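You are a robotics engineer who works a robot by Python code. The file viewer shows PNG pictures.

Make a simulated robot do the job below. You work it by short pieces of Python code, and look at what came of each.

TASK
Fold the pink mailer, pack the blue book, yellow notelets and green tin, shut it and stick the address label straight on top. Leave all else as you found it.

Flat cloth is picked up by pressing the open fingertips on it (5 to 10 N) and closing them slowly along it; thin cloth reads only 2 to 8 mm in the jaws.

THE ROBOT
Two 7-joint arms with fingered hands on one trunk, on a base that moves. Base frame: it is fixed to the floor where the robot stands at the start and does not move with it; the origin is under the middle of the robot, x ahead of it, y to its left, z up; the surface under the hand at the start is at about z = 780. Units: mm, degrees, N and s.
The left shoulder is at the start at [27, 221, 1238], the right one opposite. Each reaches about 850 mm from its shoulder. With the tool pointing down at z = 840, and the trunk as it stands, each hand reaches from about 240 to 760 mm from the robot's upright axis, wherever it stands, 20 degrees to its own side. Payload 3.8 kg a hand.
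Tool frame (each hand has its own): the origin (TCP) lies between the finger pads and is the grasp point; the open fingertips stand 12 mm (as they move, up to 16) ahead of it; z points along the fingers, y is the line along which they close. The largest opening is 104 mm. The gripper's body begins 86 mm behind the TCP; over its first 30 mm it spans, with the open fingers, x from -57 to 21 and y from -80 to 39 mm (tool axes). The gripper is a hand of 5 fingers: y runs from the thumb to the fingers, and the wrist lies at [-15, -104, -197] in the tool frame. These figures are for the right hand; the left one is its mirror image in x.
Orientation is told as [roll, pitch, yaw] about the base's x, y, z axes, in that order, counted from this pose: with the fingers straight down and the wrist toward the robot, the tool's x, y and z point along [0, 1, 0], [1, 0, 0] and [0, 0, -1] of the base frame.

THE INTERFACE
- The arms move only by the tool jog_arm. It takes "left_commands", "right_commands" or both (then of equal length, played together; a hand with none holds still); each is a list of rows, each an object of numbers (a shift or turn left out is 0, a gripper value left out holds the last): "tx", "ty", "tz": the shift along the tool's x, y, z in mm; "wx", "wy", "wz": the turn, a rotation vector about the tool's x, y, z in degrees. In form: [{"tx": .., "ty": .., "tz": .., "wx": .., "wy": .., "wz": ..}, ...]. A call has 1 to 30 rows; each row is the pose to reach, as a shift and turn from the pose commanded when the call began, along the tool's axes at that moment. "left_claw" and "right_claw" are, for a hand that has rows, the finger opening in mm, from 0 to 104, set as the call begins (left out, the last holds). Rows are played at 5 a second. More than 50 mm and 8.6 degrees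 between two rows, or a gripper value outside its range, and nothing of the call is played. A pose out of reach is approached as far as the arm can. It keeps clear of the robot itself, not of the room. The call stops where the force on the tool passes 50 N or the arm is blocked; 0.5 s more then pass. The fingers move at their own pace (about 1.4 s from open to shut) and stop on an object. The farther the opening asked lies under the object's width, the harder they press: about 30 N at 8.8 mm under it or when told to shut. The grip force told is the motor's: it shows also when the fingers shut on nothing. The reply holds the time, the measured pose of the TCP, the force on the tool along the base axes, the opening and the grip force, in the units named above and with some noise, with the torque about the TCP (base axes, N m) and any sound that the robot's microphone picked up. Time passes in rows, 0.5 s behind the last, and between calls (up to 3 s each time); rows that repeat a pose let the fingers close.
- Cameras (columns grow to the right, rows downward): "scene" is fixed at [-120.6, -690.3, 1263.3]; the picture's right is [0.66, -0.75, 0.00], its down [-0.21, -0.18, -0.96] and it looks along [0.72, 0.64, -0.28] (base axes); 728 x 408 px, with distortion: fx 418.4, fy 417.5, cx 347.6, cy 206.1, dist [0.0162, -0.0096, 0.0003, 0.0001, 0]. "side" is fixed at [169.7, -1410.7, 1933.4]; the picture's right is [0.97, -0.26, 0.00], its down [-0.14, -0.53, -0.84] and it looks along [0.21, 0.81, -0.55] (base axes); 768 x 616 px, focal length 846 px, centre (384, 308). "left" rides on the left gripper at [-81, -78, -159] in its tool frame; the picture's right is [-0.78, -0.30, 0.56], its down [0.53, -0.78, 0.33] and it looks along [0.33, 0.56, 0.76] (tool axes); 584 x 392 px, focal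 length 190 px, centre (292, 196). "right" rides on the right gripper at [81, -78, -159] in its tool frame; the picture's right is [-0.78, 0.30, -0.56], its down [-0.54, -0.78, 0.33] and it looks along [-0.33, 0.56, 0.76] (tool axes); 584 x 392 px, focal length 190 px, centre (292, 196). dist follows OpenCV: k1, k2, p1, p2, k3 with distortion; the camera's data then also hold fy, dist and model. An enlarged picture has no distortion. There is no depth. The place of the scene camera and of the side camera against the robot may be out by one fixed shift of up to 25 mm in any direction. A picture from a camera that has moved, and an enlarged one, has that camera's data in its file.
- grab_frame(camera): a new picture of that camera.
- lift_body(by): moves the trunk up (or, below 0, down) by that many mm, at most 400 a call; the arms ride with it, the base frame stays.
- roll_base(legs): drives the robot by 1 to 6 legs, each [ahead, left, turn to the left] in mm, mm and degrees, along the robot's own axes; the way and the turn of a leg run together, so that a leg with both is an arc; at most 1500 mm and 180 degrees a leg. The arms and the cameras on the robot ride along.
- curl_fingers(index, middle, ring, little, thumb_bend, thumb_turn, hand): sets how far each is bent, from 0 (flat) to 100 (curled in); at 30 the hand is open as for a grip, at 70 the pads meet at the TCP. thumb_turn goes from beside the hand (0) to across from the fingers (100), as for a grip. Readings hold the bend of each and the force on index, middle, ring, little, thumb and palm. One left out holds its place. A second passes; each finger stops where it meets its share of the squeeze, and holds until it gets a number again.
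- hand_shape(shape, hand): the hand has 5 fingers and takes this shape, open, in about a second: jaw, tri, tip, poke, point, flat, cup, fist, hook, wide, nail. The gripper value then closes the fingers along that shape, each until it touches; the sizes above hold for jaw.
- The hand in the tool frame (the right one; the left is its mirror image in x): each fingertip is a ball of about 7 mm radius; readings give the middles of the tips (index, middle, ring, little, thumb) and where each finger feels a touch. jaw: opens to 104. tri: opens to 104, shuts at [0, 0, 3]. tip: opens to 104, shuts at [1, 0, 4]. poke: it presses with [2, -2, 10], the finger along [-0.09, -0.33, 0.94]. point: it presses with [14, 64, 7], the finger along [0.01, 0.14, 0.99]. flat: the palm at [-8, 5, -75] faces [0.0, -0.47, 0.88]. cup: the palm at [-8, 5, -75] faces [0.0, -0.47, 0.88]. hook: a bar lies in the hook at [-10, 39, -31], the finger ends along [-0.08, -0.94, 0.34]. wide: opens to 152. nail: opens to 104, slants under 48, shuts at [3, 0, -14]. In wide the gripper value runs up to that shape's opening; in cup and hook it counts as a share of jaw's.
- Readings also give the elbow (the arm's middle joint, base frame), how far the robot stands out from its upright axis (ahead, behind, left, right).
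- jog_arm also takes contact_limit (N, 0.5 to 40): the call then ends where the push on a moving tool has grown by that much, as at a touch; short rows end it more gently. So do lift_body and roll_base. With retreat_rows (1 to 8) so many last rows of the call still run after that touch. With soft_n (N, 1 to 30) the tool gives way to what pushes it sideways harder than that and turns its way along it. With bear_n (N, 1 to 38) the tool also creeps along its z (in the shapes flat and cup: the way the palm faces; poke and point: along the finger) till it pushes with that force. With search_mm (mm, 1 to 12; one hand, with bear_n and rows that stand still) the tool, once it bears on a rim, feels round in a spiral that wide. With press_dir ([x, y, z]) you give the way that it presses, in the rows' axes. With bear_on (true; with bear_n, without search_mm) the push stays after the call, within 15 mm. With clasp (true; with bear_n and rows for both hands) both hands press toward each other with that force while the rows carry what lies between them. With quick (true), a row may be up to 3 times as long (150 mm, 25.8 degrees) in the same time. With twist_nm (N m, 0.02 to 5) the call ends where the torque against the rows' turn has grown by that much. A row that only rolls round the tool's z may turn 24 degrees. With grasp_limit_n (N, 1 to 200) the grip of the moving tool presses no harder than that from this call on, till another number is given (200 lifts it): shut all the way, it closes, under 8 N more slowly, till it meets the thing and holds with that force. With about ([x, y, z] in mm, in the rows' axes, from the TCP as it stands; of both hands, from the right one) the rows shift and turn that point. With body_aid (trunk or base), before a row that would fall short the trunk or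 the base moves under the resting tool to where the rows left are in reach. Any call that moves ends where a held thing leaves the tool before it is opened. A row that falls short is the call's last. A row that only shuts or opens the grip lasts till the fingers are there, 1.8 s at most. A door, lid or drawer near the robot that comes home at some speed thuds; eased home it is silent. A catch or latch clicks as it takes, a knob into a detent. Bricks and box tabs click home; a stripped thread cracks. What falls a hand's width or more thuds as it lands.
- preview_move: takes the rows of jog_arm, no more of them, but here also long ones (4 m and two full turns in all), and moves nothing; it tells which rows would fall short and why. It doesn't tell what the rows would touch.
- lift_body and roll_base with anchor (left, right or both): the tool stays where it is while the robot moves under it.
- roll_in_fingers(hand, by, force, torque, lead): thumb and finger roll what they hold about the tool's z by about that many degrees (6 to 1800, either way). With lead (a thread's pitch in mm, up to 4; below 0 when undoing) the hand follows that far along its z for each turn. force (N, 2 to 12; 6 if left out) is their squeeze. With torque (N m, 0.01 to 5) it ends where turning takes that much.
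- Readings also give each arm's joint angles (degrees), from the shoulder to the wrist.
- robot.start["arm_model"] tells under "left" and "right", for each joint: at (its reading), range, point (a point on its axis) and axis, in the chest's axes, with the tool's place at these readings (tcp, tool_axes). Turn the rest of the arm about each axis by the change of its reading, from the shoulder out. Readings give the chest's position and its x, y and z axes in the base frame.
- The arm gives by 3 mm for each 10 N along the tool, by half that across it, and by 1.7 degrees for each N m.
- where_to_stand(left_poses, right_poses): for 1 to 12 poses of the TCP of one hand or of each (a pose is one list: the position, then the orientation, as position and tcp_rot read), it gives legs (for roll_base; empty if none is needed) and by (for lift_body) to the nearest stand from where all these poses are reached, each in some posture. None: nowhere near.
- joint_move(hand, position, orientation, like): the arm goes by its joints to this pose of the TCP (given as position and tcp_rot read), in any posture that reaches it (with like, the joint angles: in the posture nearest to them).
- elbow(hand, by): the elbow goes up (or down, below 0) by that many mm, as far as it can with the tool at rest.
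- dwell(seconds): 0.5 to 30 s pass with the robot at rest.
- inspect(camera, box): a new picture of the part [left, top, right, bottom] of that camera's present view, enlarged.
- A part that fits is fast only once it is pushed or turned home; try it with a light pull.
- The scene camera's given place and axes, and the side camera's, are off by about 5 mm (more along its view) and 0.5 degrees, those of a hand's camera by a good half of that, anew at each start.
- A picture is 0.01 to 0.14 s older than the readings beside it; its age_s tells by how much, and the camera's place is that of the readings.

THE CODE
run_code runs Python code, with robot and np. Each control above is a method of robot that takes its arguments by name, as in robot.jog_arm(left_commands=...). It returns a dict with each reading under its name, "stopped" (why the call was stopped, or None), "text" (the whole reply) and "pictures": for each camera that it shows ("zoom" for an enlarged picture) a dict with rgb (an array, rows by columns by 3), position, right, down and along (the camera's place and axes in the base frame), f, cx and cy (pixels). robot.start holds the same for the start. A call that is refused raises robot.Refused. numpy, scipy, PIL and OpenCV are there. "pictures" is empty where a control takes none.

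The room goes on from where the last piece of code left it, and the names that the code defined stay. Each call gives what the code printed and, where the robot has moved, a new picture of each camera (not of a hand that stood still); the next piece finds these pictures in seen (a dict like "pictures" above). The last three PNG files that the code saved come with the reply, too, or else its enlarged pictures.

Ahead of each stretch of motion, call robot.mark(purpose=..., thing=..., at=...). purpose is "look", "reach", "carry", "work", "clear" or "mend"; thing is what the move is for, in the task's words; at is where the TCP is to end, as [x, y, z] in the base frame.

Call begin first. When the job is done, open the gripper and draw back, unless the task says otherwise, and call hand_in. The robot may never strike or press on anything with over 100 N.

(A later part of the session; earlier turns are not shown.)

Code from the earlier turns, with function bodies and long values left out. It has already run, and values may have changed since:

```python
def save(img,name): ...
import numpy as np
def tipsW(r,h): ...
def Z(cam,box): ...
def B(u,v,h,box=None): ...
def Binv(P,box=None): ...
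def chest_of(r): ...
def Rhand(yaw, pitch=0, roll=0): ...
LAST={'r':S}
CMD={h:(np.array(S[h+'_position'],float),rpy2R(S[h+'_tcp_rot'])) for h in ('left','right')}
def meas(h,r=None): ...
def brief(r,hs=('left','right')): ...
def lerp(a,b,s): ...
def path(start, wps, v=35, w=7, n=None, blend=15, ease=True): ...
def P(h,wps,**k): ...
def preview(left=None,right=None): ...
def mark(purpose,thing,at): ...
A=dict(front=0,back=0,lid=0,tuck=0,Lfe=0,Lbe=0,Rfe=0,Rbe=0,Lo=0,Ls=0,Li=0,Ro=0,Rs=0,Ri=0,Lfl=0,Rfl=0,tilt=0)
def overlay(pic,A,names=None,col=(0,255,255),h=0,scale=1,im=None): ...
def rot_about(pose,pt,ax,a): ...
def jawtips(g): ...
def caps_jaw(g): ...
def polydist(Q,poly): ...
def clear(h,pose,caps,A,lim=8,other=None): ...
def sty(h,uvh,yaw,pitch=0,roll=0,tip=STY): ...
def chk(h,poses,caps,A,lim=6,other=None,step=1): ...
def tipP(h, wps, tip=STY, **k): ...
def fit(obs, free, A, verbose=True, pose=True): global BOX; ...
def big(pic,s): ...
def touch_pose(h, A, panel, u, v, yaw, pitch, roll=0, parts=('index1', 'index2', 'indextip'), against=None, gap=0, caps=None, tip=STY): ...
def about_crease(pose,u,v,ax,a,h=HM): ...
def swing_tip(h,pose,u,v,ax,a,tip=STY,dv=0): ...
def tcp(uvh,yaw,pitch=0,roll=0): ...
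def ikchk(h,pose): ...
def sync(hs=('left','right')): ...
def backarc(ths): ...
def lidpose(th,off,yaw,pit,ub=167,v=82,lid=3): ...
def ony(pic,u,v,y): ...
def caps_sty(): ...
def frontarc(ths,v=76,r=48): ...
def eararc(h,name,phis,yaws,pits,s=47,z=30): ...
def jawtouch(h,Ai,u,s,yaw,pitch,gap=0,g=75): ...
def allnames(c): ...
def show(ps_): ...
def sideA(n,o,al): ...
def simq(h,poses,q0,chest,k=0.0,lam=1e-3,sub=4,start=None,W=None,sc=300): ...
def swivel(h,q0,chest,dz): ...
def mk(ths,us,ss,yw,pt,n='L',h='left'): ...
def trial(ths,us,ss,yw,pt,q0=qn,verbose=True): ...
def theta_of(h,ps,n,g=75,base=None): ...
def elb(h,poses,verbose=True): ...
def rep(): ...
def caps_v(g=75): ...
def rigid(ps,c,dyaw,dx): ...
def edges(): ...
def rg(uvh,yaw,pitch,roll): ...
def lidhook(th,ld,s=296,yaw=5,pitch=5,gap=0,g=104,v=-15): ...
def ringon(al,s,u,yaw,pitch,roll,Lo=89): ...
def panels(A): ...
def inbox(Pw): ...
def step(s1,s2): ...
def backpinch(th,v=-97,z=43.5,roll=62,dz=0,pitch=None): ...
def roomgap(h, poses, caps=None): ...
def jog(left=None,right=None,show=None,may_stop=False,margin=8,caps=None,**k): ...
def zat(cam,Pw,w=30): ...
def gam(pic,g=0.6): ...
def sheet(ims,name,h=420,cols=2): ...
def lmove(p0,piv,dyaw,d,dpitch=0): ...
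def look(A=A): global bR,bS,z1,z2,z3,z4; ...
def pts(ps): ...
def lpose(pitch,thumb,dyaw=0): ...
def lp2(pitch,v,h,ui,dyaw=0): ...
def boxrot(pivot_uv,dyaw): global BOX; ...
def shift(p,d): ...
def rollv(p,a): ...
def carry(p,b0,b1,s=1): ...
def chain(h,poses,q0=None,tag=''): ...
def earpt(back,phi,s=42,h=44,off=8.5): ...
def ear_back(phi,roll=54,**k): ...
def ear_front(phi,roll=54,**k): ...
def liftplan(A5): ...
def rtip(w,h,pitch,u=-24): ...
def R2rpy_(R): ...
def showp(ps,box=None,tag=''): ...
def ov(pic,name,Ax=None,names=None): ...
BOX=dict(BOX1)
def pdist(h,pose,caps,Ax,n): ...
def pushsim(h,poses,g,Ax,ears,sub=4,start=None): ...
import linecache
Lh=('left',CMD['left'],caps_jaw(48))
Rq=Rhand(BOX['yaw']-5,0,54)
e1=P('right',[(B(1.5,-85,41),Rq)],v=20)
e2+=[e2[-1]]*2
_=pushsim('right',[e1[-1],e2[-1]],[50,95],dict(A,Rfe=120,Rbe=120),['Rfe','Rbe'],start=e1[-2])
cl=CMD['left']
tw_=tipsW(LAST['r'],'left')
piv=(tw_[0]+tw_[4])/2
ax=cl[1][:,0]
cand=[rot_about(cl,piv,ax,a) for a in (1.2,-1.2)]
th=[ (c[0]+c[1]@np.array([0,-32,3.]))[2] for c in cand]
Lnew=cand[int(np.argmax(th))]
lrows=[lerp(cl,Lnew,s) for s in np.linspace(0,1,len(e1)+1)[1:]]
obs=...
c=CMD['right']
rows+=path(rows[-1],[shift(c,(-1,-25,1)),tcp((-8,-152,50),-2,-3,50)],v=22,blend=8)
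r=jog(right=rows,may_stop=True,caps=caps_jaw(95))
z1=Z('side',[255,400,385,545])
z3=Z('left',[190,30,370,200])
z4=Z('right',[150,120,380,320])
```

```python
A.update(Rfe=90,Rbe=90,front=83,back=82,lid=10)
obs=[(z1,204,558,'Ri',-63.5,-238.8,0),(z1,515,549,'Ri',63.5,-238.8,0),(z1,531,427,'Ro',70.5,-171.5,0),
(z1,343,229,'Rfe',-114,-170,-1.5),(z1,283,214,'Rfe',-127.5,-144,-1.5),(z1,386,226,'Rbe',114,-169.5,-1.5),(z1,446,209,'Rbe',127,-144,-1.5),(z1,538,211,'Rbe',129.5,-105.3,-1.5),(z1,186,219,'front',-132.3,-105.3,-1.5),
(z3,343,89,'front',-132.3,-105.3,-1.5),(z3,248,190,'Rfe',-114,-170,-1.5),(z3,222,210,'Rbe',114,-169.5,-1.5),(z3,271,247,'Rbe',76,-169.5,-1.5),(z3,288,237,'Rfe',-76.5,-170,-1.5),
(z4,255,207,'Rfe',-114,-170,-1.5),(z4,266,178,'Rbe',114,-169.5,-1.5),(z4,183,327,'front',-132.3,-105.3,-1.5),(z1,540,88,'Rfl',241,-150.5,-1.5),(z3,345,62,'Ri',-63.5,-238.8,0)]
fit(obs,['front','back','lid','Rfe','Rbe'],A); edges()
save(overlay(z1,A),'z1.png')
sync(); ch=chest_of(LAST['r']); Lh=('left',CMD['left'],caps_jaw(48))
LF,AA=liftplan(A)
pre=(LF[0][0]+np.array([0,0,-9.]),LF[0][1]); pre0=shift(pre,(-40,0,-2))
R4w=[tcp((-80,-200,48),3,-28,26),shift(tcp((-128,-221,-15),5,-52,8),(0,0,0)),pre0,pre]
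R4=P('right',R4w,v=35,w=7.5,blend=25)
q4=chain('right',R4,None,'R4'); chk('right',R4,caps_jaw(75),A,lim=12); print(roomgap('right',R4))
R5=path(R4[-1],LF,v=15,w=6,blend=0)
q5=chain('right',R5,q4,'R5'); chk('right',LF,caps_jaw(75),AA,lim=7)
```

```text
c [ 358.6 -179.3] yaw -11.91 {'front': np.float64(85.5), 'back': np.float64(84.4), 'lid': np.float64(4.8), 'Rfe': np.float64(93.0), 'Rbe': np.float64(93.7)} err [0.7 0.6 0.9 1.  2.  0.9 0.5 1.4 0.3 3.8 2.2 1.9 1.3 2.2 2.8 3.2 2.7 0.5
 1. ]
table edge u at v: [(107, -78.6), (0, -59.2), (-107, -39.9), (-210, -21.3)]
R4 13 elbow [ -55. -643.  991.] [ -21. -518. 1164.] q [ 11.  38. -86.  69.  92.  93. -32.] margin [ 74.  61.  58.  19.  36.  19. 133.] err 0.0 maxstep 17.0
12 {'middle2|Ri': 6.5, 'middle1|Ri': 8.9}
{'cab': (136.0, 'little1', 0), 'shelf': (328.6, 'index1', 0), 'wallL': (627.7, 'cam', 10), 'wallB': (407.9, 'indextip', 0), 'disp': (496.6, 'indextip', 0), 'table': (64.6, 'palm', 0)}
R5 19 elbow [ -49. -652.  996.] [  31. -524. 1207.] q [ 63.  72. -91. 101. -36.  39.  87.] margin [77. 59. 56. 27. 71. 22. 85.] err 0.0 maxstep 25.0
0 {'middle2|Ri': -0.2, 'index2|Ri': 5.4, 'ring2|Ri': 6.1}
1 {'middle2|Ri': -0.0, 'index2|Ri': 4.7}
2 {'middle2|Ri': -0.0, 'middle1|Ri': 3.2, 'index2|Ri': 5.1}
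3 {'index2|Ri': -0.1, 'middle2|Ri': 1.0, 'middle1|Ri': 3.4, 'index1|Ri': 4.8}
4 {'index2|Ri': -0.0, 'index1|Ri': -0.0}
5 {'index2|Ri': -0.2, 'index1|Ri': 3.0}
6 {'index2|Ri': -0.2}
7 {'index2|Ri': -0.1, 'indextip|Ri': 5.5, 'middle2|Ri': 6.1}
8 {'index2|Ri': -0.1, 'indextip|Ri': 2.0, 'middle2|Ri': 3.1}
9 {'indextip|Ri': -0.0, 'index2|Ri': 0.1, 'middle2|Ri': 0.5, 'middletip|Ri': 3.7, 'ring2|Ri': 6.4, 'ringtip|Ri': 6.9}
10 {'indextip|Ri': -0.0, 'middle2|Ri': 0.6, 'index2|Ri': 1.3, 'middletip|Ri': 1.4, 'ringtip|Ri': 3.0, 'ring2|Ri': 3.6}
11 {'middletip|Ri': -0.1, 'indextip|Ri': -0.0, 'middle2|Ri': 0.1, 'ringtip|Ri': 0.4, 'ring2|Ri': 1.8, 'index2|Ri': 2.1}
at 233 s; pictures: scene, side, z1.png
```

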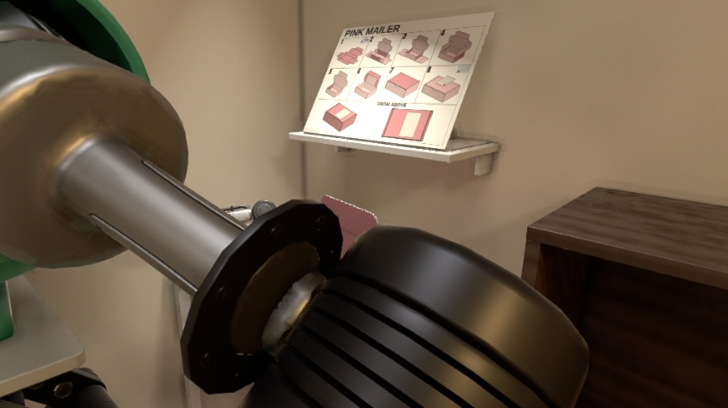

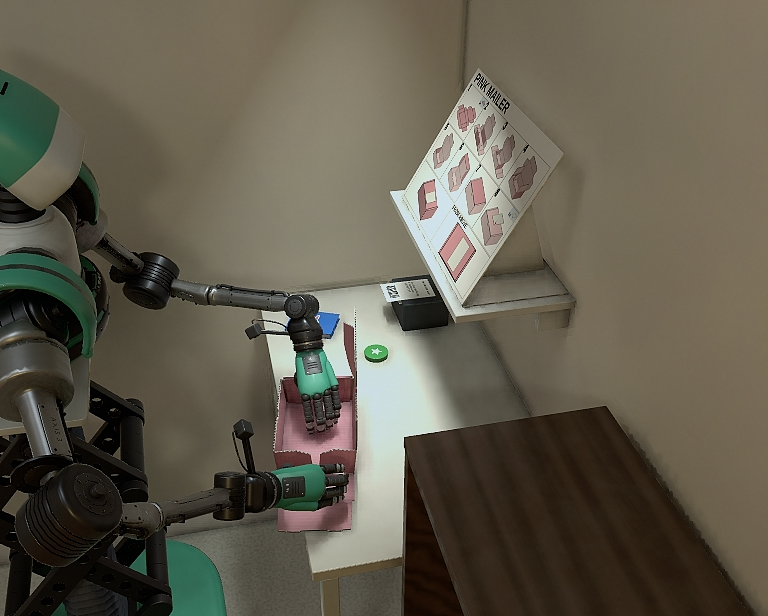

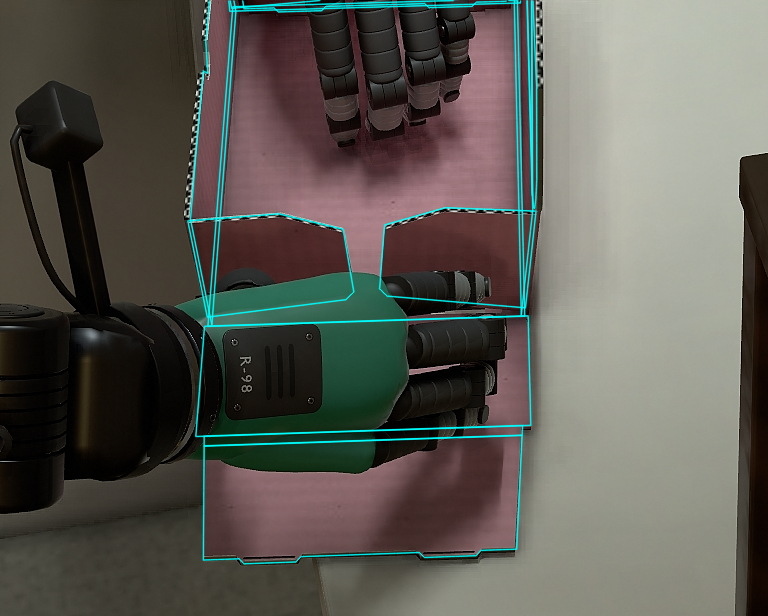

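```python
pv=preview(right=R4); assert 'every row is in reach' in pv['text']
mark('reach','right side wall of the pink mailer',R4[-1][0])
r=jog(right=R4,right_claw=75,may_stop=True,caps=caps_jaw(75)); brief(r)
sync(('right',))
R5=P('right',LF,v=15,w=6,blend=0); pv=preview(right=R5)
z1=Z('side',[215,430,385,590]); save(overlay(z1,A),'z1.png')
```

```text
preview: every row is in reach
right fingertips at the last pose, as now bent (base frame): [[270.0, -378.0, 757.0], [268.0, -395.0, 756.0], [263.0, -410.0, 758.0], [246.0, -425.0, 765.0], [221.0, -379.0, 658.0]]
t 236.6 stopped: None
  right p [241.6, -381.9, 708.3] uvh [ -72.7 -222.4  -75.3] rot [-0.2, -64.0, -5.7] F [1.0, -0.2, -0.3] gap 76.6 grip 0.0 ff [0.0, 0.1, 0.0, 0.1, 0.1, 0.0] q [10, 38, -86, 70, 92, 93, -32]
  | right joints allow a turn about the tool's z of: [10.0, -110.0]
  | stops so far: 2
t 236.6 stopped: None
  left p [353.7, -138.2, 794.3] uvh [-13.3  39.1  10.7] rot [0.3, 0.0, -89.0] F [-0.2, 0.1, 15.8] gap 48.9 grip 0.0 ff [6.0, 5.2, 0.0, 0.0, 3.8, 0.0] q [32, 14, -39, 79, 59, -74, -59]
  right p [241.6, -381.9, 708.3] uvh [ -72.7 -222.4  -75.3] rot [-0.2, -64.0, -5.7] F [1.0, -0.2, -0.3] gap 76.6 grip 0.0 ff [0.0, 0.1, 0.0, 0.1, 0.1, 0.0] q [10, 38, -86, 70, 92, 93, -32]
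  | right joints allow a turn about the tool's z of: [10.0, -110.0]
  | stops so far: 2
preview: every row is in reach
right fingertips at the last pose, as now bent (base frame): [[312.0, -288.0, 884.0], [329.0, -291.0, 885.0], [344.0, -296.0, 889.0], [359.0, -302.0, 902.0], [300.0, -373.0, 855.0]]
at 237 s; pictures: scene, right, side, z1.png
```

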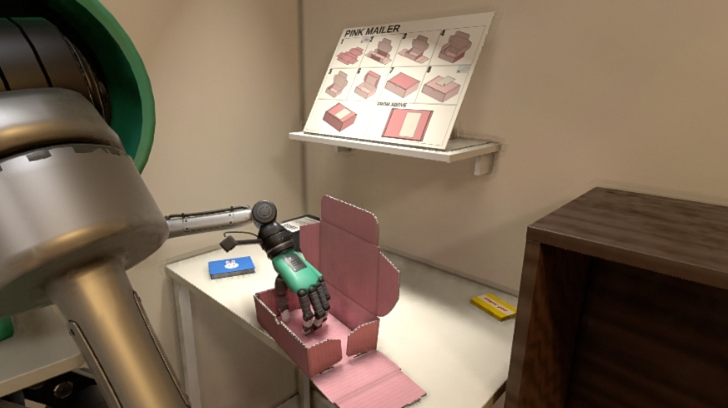

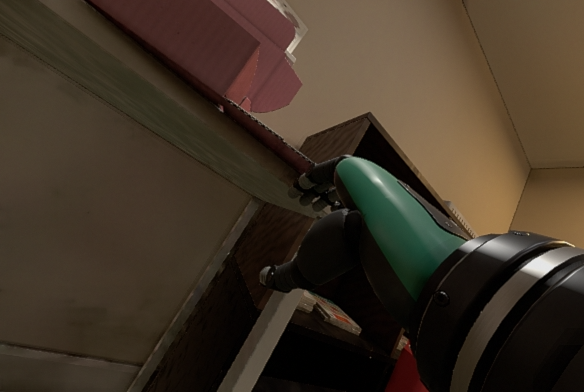

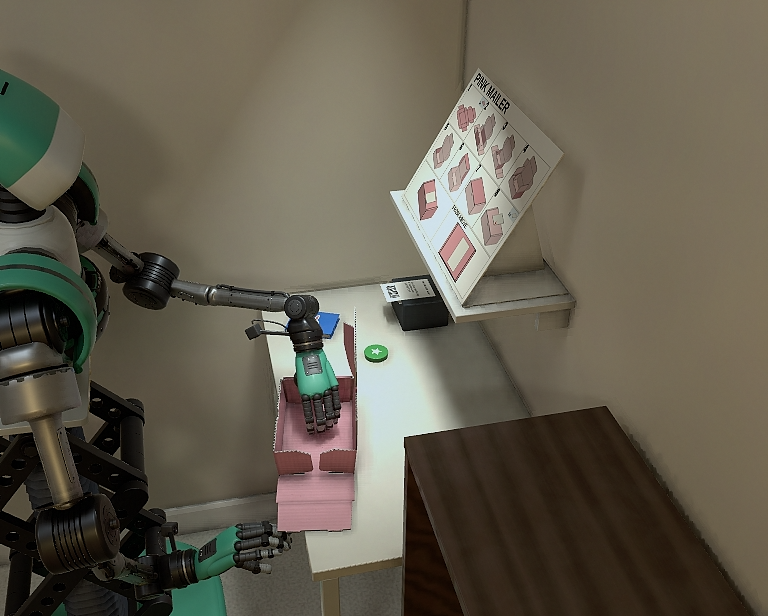

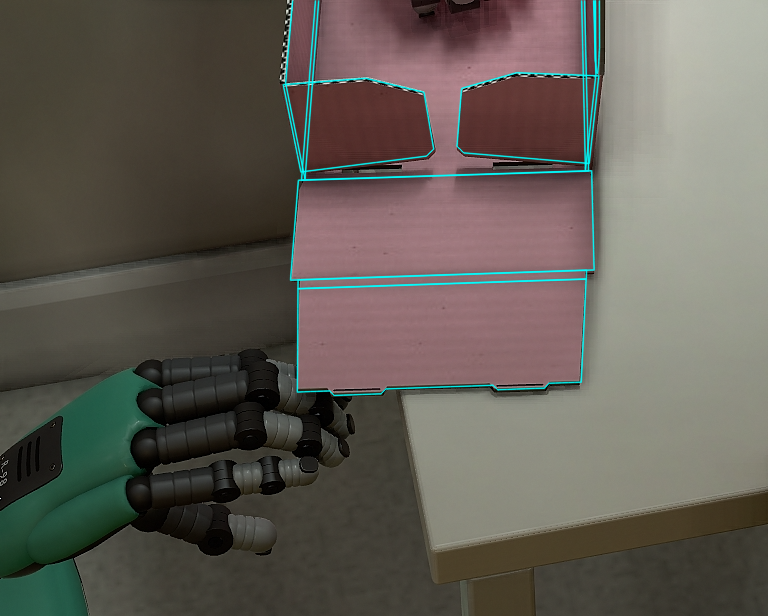

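```python
mark('work','right side wall of the pink mailer',R5[-1][0])
r=jog(right=R5,may_stop=True,caps=caps_jaw(75)); brief(r)
print(Binv(tipsW(r,'right')).round(1),r['right_touch'])
A['Ro']=90
z1=Z('side',[255,380,385,525]); z3=Z('left',[190,10,400,200]); z4=Z('scene',[260,240,430,400])
save(overlay(z1,A),'z1.png'); save(overlay(gam(z3,0.75),A),'z3.png'); save(overlay(gam(z4,0.75),A),'z2.png')
```

```text
t 241.0 stopped: None
  right p [309.0, -331.2, 872.4] uvh [ -17.2 -158.9   88.8] rot [0.0, -20.0, 77.9] F [0.6, -1.1, -0.6] gap 76.5 grip 0.1 ff [0.0, 0.8, 0.0, 0.1, 0.0, 0.0] q [59, 72, -86, 101, -38, 40, 88]
  | right joints allow a turn about the tool's z of: [30.0, -310.0]
  | stops so far: 2
t 241.0 stopped: None
  left p [353.2, -138.8, 794.1] uvh [-13.7  38.5  10.5] rot [0.3, -0.3, -89.1] F [-0.2, 0.3, 16.5] gap 48.0 grip 0.0 ff [11.0, 2.6, 0.0, 0.0, 2.3, 0.1] q [32, 14, -39, 79, 59, -74, -60]
  right p [309.0, -331.2, 872.4] uvh [ -17.2 -158.9   88.8] rot [0.0, -20.0, 77.9] F [0.6, -1.1, -0.6] gap 76.5 grip 0.1 ff [0.0, 0.8, 0.0, 0.1, 0.0, 0.0] q [59, 72, -86, 101, -38, 40, 88]
  | right joints allow a turn about the tool's z of: [30.0, -310.0]
  | stops so far: 2
[[ -22.6 -116.5   99.8]
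 [  -5.7 -116.3   99.6]
 [   9.5 -116.6  104.2]
 [  26.1 -119.7  117.4]
 [ -17.5 -201.4   70.8]] [None, [-11.1, 61.3, -5.5], None, None, None]
at 241 s; pictures: scene, right, side, z1.png, z3.png, z2.png
```

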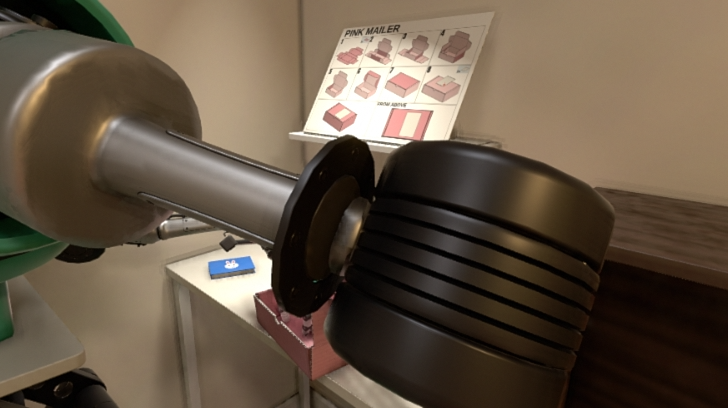

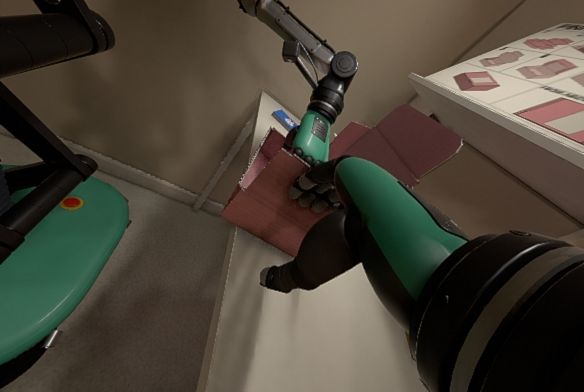

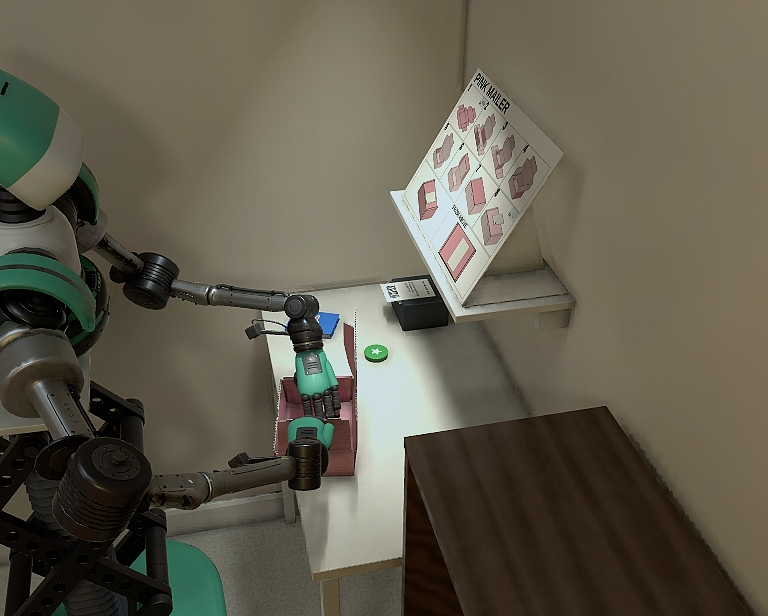

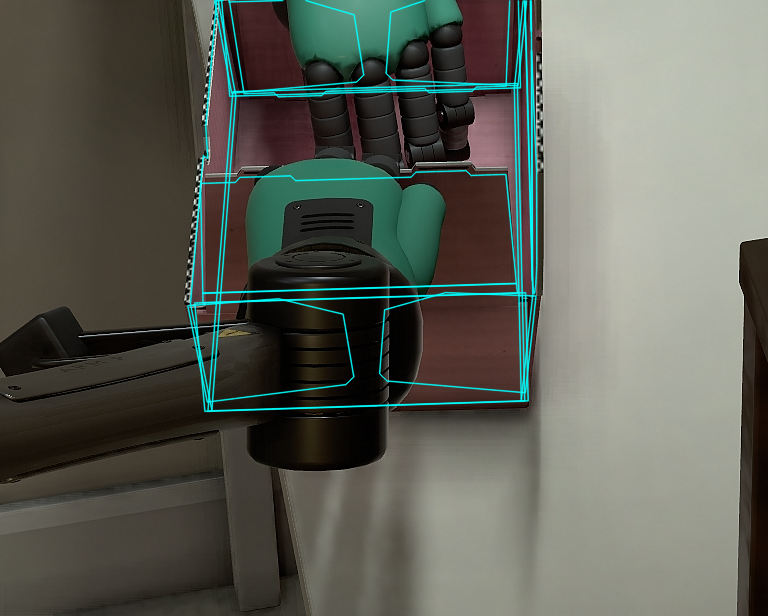

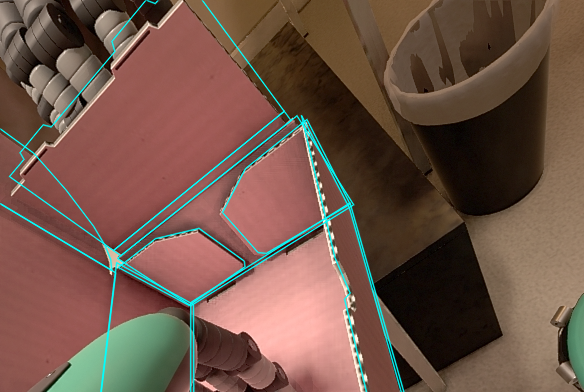

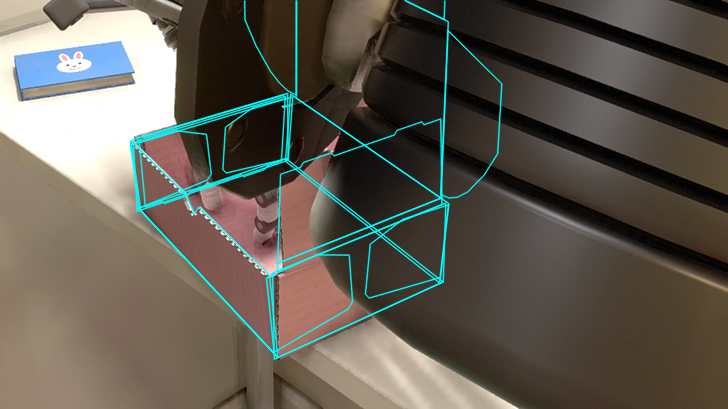

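```python
A.update(Ro=86,Rs=5,Ri=5)
obs=[(z1,205,176,'Ri',-63.5,-238.8,-1.5),(z1,508,168,'Ri',63.5,-238.8,-1.5),(z1,533,405,'Ro',70.5,-107.3,-3),(z1,186,300,'front',-132.3,-105.3,-1.5),(z1,540,171,'Rfl',241,-150.5,-1.5),
(z3,12,194,'Ri',63.5,-238.8,0),(z3,181,2,'Ri',-63.5,-238.8,0),(z3,222,211,'Rfe',-114,-170,-1.5),(z3,199,229,'Rbe',114,-169.5,-1.5),(z3,303,123,'front',-132.3,-105.3,-1.5),(z4,277,357,'Ro',-70.5,-107.3,-3),(z4,132,143,'front',-132.3,105.3,-1.5),(z1,542,295,'Rbe',129.5,-105.3,-3)]
fit(obs,['front','back','lid','Rfe','Rbe','Ro','Ri'],A)
save(overlay(z1,A),'z1.png'); save(overlay(gam(z3,0.75),A),'z3.png')
ks=sorted([k for k in linecache.cache if k.startswith('code') and k[4:].isdigit()],key=lambda k:int(k[4:]))
sel=[k for k in ks if 160<=int(k[4:])<=192 and ('r=jog' in ''.join(linecache.cache[k][2]) or 'r=robot' in ''.join(linecache.cache[k][2]))]
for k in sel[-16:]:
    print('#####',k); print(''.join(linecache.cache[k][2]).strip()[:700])
```

```text
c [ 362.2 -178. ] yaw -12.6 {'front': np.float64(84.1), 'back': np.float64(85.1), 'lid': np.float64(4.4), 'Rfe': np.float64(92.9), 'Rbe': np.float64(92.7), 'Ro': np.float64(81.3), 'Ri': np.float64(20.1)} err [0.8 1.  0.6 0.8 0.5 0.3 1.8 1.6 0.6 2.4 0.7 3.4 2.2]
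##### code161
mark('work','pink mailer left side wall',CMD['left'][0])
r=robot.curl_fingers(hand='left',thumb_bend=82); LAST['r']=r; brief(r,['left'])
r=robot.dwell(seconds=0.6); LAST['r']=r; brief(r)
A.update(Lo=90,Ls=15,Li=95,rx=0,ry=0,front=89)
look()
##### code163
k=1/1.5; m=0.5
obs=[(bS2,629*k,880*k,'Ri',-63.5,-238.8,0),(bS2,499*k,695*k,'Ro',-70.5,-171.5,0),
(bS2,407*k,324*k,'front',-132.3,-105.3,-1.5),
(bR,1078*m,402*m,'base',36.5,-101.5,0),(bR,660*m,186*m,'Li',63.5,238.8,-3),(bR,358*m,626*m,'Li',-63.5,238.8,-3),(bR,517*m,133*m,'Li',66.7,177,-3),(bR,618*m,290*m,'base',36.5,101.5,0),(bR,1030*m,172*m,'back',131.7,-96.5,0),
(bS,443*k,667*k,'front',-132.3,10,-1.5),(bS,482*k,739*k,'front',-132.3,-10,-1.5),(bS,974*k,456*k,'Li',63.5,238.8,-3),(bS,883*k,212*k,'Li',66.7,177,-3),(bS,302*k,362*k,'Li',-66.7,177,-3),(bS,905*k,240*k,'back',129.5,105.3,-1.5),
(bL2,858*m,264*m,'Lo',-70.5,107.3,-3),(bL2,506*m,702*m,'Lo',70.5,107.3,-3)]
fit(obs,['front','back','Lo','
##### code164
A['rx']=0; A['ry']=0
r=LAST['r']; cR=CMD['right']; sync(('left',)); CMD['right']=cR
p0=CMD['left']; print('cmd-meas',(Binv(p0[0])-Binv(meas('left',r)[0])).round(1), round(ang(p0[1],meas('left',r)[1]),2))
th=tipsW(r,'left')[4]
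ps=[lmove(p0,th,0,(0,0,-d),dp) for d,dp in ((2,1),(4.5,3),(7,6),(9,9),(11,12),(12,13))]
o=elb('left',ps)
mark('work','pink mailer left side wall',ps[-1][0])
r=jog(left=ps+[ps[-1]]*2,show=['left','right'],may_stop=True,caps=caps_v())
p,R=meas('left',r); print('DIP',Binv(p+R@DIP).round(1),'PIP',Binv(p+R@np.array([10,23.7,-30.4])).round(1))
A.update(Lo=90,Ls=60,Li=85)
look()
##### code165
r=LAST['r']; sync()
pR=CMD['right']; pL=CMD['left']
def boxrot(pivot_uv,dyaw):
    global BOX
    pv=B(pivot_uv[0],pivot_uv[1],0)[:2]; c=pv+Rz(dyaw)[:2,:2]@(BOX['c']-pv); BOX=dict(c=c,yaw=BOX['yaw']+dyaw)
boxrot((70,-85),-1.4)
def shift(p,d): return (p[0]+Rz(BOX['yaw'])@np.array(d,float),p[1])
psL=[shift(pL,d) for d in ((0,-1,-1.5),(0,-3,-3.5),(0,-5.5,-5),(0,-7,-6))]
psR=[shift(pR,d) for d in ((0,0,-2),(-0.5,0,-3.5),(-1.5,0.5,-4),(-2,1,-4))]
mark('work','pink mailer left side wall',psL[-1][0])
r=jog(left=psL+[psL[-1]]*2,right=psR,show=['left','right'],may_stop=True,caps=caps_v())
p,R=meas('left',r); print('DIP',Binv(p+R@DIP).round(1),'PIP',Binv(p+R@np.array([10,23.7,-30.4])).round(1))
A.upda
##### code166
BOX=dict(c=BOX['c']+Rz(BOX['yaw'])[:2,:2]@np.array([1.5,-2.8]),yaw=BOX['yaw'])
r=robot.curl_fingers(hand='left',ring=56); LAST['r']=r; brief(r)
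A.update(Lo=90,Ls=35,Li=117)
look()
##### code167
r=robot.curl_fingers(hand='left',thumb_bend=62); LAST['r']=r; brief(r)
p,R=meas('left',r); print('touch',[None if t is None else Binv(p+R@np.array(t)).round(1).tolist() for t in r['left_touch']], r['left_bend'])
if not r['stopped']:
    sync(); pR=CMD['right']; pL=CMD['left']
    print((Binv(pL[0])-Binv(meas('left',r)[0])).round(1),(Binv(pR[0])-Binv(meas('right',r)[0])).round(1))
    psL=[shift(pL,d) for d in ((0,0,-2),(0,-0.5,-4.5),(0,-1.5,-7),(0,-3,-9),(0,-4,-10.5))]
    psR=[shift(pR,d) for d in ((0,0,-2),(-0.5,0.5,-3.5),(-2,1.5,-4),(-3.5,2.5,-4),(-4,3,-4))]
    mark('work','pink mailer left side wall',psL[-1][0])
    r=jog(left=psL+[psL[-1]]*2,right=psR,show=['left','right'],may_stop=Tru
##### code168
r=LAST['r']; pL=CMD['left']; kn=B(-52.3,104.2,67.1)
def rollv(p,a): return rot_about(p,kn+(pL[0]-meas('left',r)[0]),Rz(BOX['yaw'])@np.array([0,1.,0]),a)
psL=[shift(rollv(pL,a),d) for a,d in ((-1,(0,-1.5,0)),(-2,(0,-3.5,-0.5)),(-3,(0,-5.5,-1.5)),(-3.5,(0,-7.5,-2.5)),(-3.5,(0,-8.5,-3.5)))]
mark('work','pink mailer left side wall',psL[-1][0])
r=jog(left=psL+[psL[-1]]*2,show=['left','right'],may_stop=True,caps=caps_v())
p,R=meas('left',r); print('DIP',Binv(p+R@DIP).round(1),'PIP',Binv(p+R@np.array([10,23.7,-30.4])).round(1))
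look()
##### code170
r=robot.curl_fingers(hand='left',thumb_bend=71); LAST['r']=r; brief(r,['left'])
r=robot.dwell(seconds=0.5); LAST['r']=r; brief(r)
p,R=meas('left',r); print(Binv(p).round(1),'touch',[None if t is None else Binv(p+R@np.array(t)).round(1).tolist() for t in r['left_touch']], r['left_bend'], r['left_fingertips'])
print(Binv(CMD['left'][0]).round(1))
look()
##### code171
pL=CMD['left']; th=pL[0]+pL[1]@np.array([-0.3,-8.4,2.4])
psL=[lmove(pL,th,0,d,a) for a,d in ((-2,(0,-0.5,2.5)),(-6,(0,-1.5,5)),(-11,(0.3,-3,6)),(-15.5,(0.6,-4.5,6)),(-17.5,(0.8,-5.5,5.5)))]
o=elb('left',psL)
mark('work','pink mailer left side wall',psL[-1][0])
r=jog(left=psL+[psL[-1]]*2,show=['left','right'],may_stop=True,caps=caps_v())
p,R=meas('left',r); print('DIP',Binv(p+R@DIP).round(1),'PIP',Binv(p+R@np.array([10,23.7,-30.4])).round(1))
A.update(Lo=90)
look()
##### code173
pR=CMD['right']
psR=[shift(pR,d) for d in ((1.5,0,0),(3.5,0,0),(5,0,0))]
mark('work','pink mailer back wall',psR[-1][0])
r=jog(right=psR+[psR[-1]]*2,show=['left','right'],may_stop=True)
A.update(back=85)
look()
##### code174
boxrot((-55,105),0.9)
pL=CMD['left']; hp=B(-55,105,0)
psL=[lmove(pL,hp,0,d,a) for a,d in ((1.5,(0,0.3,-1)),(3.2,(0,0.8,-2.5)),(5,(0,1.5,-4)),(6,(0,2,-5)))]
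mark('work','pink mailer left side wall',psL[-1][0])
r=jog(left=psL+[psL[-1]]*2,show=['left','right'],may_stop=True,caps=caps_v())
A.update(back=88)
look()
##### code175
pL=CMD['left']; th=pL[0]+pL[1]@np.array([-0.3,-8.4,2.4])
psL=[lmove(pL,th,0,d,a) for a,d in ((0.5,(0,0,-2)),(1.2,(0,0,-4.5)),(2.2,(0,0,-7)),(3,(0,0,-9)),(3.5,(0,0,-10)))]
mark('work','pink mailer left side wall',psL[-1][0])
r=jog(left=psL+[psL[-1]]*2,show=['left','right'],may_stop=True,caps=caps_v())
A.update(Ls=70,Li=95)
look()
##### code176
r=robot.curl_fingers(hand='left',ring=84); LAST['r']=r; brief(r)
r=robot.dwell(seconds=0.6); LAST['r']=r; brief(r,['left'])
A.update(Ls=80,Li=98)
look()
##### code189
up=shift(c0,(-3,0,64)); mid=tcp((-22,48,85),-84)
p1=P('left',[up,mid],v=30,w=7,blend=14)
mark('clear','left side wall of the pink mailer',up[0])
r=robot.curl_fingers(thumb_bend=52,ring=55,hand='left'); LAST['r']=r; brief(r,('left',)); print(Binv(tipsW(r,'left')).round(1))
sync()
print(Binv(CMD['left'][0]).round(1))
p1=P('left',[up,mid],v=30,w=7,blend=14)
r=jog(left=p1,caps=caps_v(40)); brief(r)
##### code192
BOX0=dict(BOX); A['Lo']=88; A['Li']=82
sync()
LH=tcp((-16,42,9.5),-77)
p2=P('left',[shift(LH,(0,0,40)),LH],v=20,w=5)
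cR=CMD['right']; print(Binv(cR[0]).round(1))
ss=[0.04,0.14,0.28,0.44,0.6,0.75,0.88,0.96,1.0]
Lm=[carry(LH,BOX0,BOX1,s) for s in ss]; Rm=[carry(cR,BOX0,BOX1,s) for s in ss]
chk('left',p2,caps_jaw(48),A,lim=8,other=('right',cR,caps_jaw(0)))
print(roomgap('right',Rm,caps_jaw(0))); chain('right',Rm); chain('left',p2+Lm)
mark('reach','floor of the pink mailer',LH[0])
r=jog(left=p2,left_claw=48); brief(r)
at 241 s; pictures: z1.png, z3.png
```

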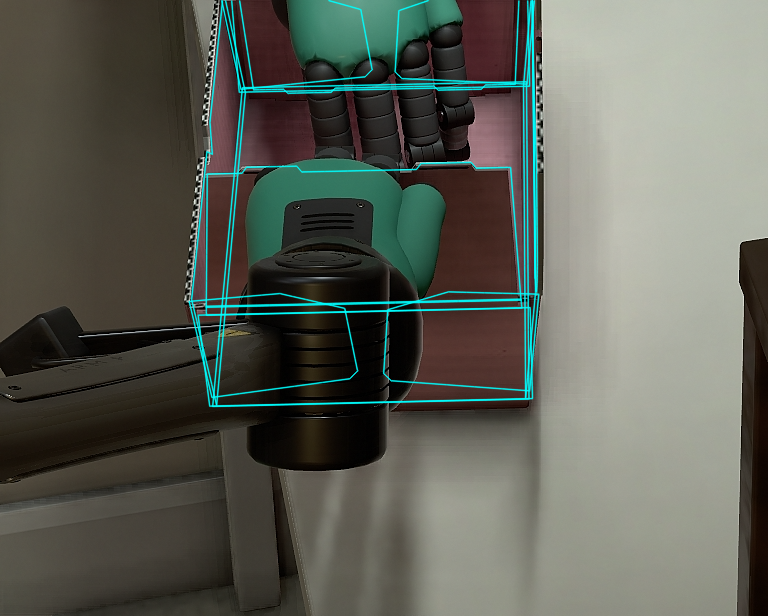

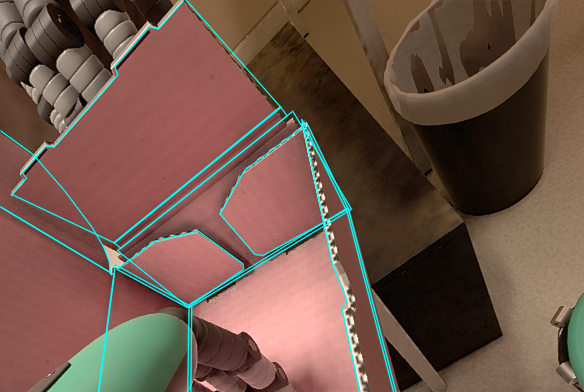

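```python
BOX=dict(c=np.array([360.6,-179.0]),yaw=-12.3); A.update(front=84.5,back=84.7,lid=4.8)
sync(); ch=chest_of(LAST['r']); Lh=('left',CMD['left'],caps_jaw(48))
GW=35; T32=jawtips(GW)[0]
RW=[(95,99,-20,10),(86,95,-20,25),(80,88,-20,50),(75.5,80,-20,72),(72,72,-19,90),(68,65,-17,100),(66,58,-14,110),(65,45,-8,128),(65,36,-3,138)]
R6w=[rtip(w,h,p,u=-22) for w,h,p,_ in RW]
showp([CMD['right']]+R6w)
for p in R6w: print([Binv(p[0]+p[1]@t).round(1).tolist() for t in jawtips(GW)])
chk('right',R6w,caps_jaw(GW),[dict(A,Ro=90,Rs=a/2+5,Ri=a/2-5) for *_,a in RW],lim=6,other=Lh)
R6=P('right',R6w,v=10,w=5,blend=0); print(len(R6)); chain('right',R6)
```

```text
[ -18.1 -159.9   89.7] [  0. -20.  78.]
   [ -16.  -119.4   94.4] [  0. -20.  78.]
   [ -16.  -110.4   90.4] [  0. -20.  78.]
   [ -16.  -104.4   83.4] [  0. -20.  78.]
   [-16.  -99.9  75.4] [  0. -20.  78.]
   [-16.  -96.5  67.8] [  0. -19.  78.]
   [-16.  -92.6  61.7] [  0. -17.  78.]
   [-16.  -90.7  56. ] [  0. -14.  78.]
   [-16.  -89.8  45.6] [ 0. -8. 78.]
   [-16.  -89.7  38.7] [-0. -3. 78.]
[[-22.0, -95.0, 99.0], [-5.0, -94.9, 98.7], [11.0, -95.4, 103.1], [26.0, -99.5, 115.2], [-16.0, -142.3, 82.8]]
[[-22.0, -86.0, 95.0], [-5.0, -85.9, 94.7], [11.0, -86.4, 99.1], [26.0, -90.5, 111.2], [-16.0, -133.3, 78.8]]
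[[-22.0, -80.0, 88.0], [-5.0, -79.9, 87.7], [11.0, -80.4, 92.1], [26.0, -84.5, 104.2], [-16.0, -127.3, 71.8]]
[[-22.0, -75.5, 80.0], [-5.0, -75.4, 79.7], [11.0, -75.9, 84.1], [26.0, -80.0, 96.2], [-16.0, -122.8, 63.8]]
[[-22.0, -72.0, 72.0], [-5.0, -71.9, 71.7], [11.0, -72.4, 76.1], [26.0, -76.2, 88.3], [-16.0, -119.6, 56.7]]
[[-22.0, -68.0, 65.0], [-5.0, -67.9, 64.7], [11.0, -68.2, 69.1], [26.0, -71.6, 81.4], [-16.0, -116.1, 51.3]]
[[-22.0, -66.0, 58.0], [-5.0, -65.9, 57.7], [11.0, -66.0, 62.1], [26.0, -68.8, 74.6], [-16.0, -114.8, 46.9]]
[[-22.0, -65.0, 45.0], [-5.0, -65.0, 44.7], [11.0, -64.6, 49.1], [26.0, -66.0, 61.8], [-16.0, -114.7, 39.0]]
[[-22.0, -65.0, 36.0], [-5.0, -65.0, 35.7], [11.0, -64.2, 40.0], [26.0, -64.6, 52.8], [-16.0, -115.0, 34.4]]
0 {'littletip|Ri': -7.0, 'index2|Ri': -6.6, 'little2|Ri': -6.3, 'ring2|Ri': -5.0, 'ringtip|Ri': -3.8, 'middle2|Ri': -2.7}
1 {'middle2|Ri': -7.5, 'ring2|Ri': -7.5, 'index2|Ri': -7.5, 'ringtip|Ri': -4.2, 'littletip|Ri': -3.9, 'indextip|Ri': -2.1}
2 {'middletip|Ri': -7.0, 'indextip|Ri': -7.0, 'ringtip|Ri': -5.1, 'middle2|Ri': -2.4, 'index2|Ri': -1.1, 'ring2|Ri': 1.5}
3 {'middletip|Ri': -5.0, 'indextip|Ri': -4.7, 'ringtip|Ri': -0.7, 'middle2|Ri': 4.2, 'index2|Ri': 4.8, 'thumbtip|Ro': 5.8}
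4 {'middletip|Ri': -3.0, 'indextip|Ri': -2.7, 'ringtip|Ri': 1.4, 'thumbtip|Ro': 2.5, 'thumbtip|Rs': 5.1}
5 {'middletip|Ri': -3.6, 'indextip|Ri': -3.3, 'thumbtip|Ro': -1.0, 'ringtip|Ri': 0.7, 'thumbtip|Rfe': 4.0, 'thumbtip|Rs': 5.7}
6 {'middletip|Ri': -3.3, 'indextip|Ri': -3.0, 'thumbtip|Ro': -2.3, 'ringtip|Ri': 0.9, 'thumbtip|Rfe': 2.6}
7 {'thumbtip|Ro': -2.4, 'middletip|Ri': -1.3, 'indextip|Ri': -1.1, 'thumbtip|Rfe': 2.4, 'ringtip|Ri': 2.4, 'thumb1|Ro': 3.3}
8 {'thumbtip|Ro': -2.1, 'middletip|Ri': -0.1, 'indextip|Ri': 0.1, 'thumb1|Ro': 1.8, 'thumbtip|Rfe': 2.8, 'ringtip|Ri': 3.4}
13
 13 elbow [  30. -628. 1152.] [ 111. -581. 1173.] q [  76.   54. -106.   99.  -70.   31.  127.] margin [94. 76. 41. 42. 94. 75. 45.] err 0.0 maxstep 9.0
at 241 s; pictures: scene, side
```

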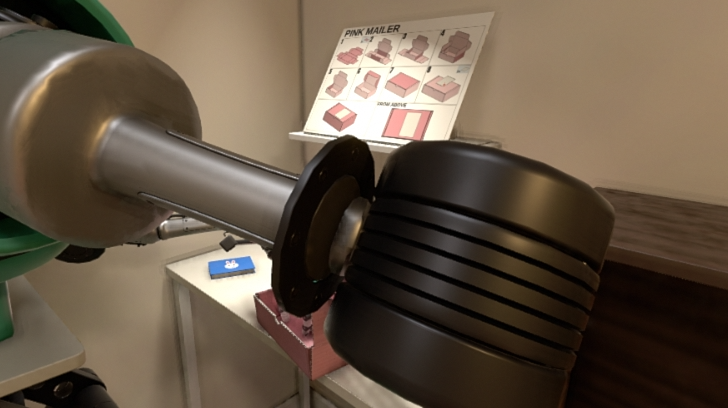

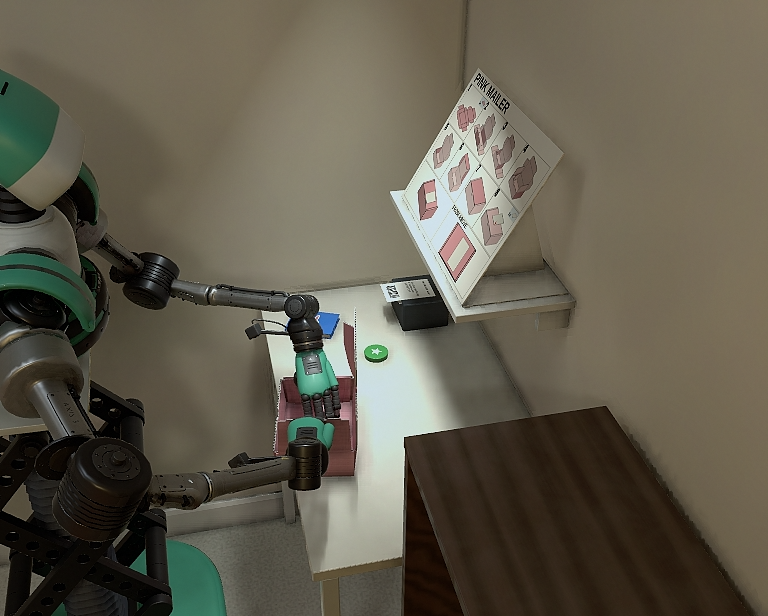

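```python
pv=preview(right=R6); assert 'every row is in reach' in pv['text']
mark('work','right side wall of the pink mailer',R6[-1][0])
r=jog(right=R6,right_claw=GW,may_stop=True,caps=caps_jaw(GW)); brief(r)
def touches(h):
    r=LAST['r']; p,R=meas(h,r); print(h,'tips',Binv(tipsW(r,h)).round(1).tolist(),'\n  touch',[None if t is None else Binv(p+R@np.array(t)).round(1).tolist() for t in r[h+'_touch']])
touches('right')
A.update(Ro=90,Rs=75,Ri=65)
def lookR():
    global z1,z3,z4
    z1=Z('side',[262,390,372,490]); z3=Z('left',[215,55,365,175]); z4=Z('right',[190,160,370,330])
    save(z1['rgb'],'z1.png'); save(gam(z3,0.75)['rgb'],'z3.png'); save(gam(z4,0.7)['rgb'],'z2.png')
lookR()
```

```text
preview: every row is in reach
right fingertips at the last pose, as now bent (base frame): [[330.0, -219.0, 820.0], [346.0, -222.0, 820.0], [362.0, -225.0, 825.0], [378.0, -227.0, 839.0], [316.0, -308.0, 817.0]]
t 244.1 stopped: None
  right p [325.3, -266.6, 823.7] uvh [-15.8 -93.1  40.1] rot [-0.1, -3.2, 77.5] F [-1.4, -4.9, 4.3] gap 34.5 grip 3.3 ff [2.1, 0.2, 0.0, 0.0, 6.5, 0.1] q [79, 55, -109, 100, -69, 30, 126]
  | right joints allow a turn about the tool's z of: [10.0, -340.0]
  | stops so far: 2
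t 244.1 stopped: None
  left p [353.3, -139.0, 793.9] uvh [-15.7  37.5  10.3] rot [0.3, 0.1, -88.9] F [-0.1, 0.6, 16.0] gap 47.6 grip 0.0 ff [6.7, 4.6, 0.0, 0.1, 4.4, 0.1] q [32, 14, -39, 79, 59, -74, -59]
  right p [325.3, -266.6, 823.7] uvh [-15.8 -93.1  40.1] rot [-0.1, -3.2, 77.5] F [-1.4, -4.9, 4.3] gap 34.5 grip 3.3 ff [2.1, 0.2, 0.0, 0.0, 6.5, 0.1] q [79, 55, -109, 100, -69, 30, 126]
  | right joints allow a turn about the tool's z of: [10.0, -340.0]
  | stops so far: 2
right tips [[-21.7, -70.7, 38.8], [-5.0, -69.0, 38.3], [11.8, -72.8, 41.2], [25.4, -71.0, 53.5], [-15.4, -117.0, 37.5]] 
  touch [[-21.0, -74.8, 34.3], None, None, None, [-16.1, -111.0, 36.0]]
at 244 s; pictures: scene, right, side, z1.png, z3.png, z2.png
```

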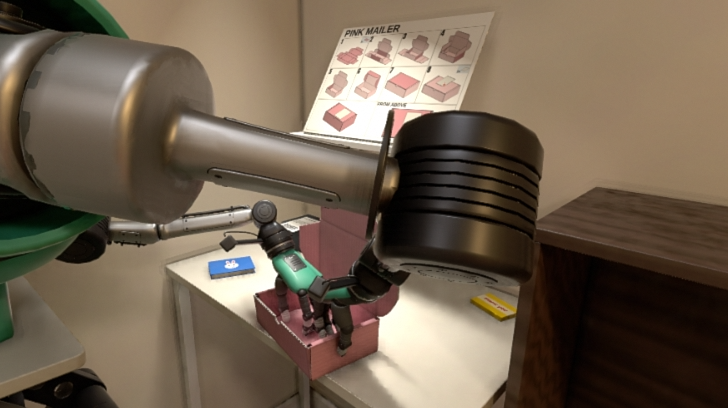

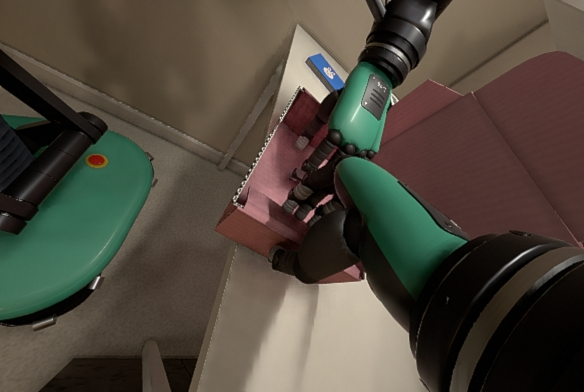

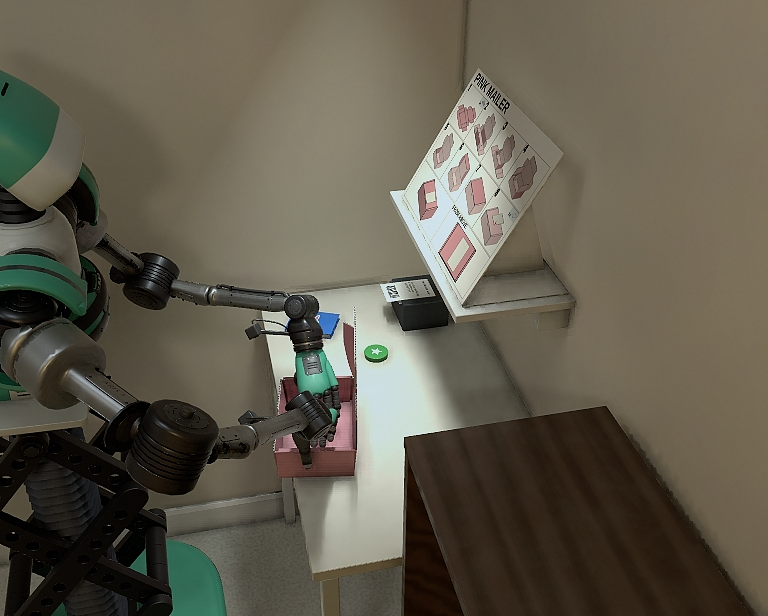

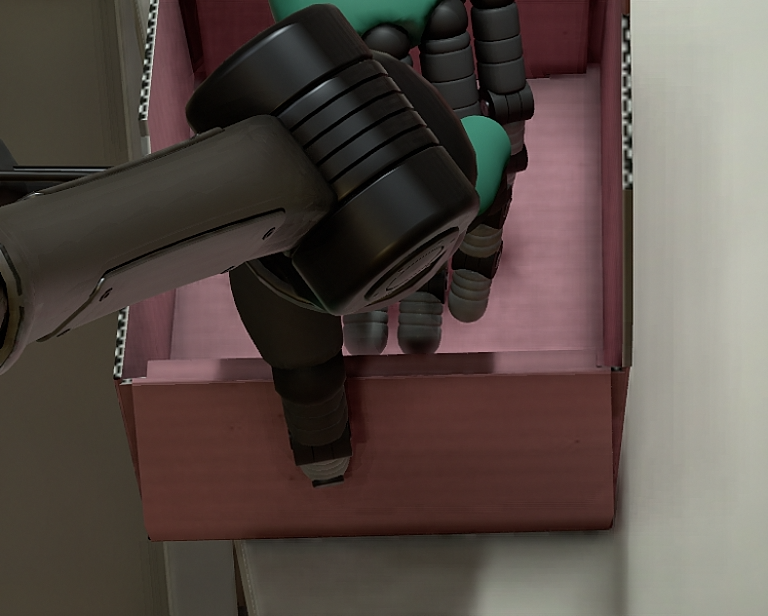

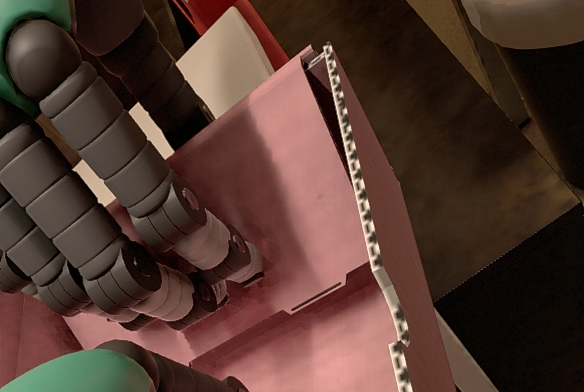

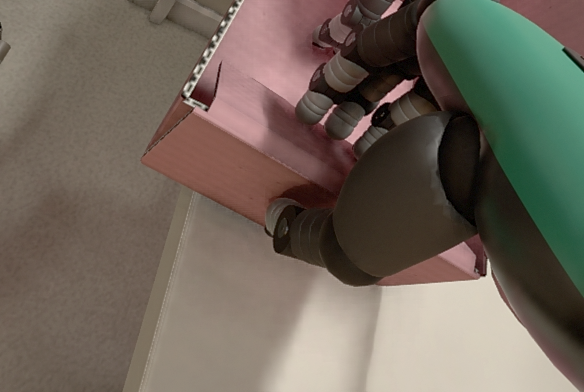

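```python
c=CMD['right']; print(Binv(c[0]).round(1))
Rq=Rhand(BOX['yaw']+90,0,0)
rows=[(B(-16,-98,38),lerp(c,(c[0],Rq),0.5)[1]),(B(-16,-103,36.5),Rq),(B(-16,-104.5,34.5),Rq),(B(-16,-105,33),Rq),(B(-16,-105,32),Rq),(B(-16,-105,32),Rq)]
mark('work','right side wall of the pink mailer',rows[-1][0])
r=jog(right=rows,right_claw=0,grasp_limit_n=18,may_stop=True,caps=caps_jaw(10)); brief(r); touches('right')
lookR()
```

```text
[-16.  -89.7  38.7]
t 246.1 stopped: None
  right p [322.3, -277.6, 818.5] uvh [ -16.4 -104.5   34.9] rot [-0.4, -0.3, 77.5] F [-0.2, -0.4, 8.3] gap 20.9 grip 18.7 ff [7.9, 2.9, 2.1, 0.0, 13.2, 0.1] q [80, 55, -111, 100, -72, 31, 129]
  | right joints allow a turn about the tool's z of: [10.0, -330.0]
  | stops so far: 2
t 246.1 stopped: None
  left p [353.1, -139.0, 793.9] uvh [-15.8  37.5  10.3] rot [0.5, -0.2, -89.0] F [0.3, -2.0, 16.4] gap 47.5 grip 0.1 ff [4.6, 6.7, 0.1, 0.0, 4.0, 0.1] q [32, 14, -39, 79, 59, -74, -60]
  right p [322.3, -277.6, 818.5] uvh [ -16.4 -104.5   34.9] rot [-0.4, -0.3, 77.5] F [-0.2, -0.4, 8.3] gap 20.9 grip 18.7 ff [7.9, 2.9, 2.1, 0.0, 13.2, 0.1] q [80, 55, -111, 100, -72, 31, 129]
  | right joints allow a turn about the tool's z of: [10.0, -330.0]
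  | stops so far: 2
right tips [[-23.4, -89.8, 31.4], [-6.1, -89.8, 31.2], [11.5, -90.0, 36.1], [24.4, -89.5, 47.3], [-16.9, -116.4, 33.8]] 
  touch [[-22.7, -94.3, 30.7], [-5.3, -95.0, 31.5], [10.9, -95.5, 34.8], None, [-16.6, -111.3, 33.7]]
at 246 s; pictures: scene, right, side, z1.png, z3.png, z2.png
```

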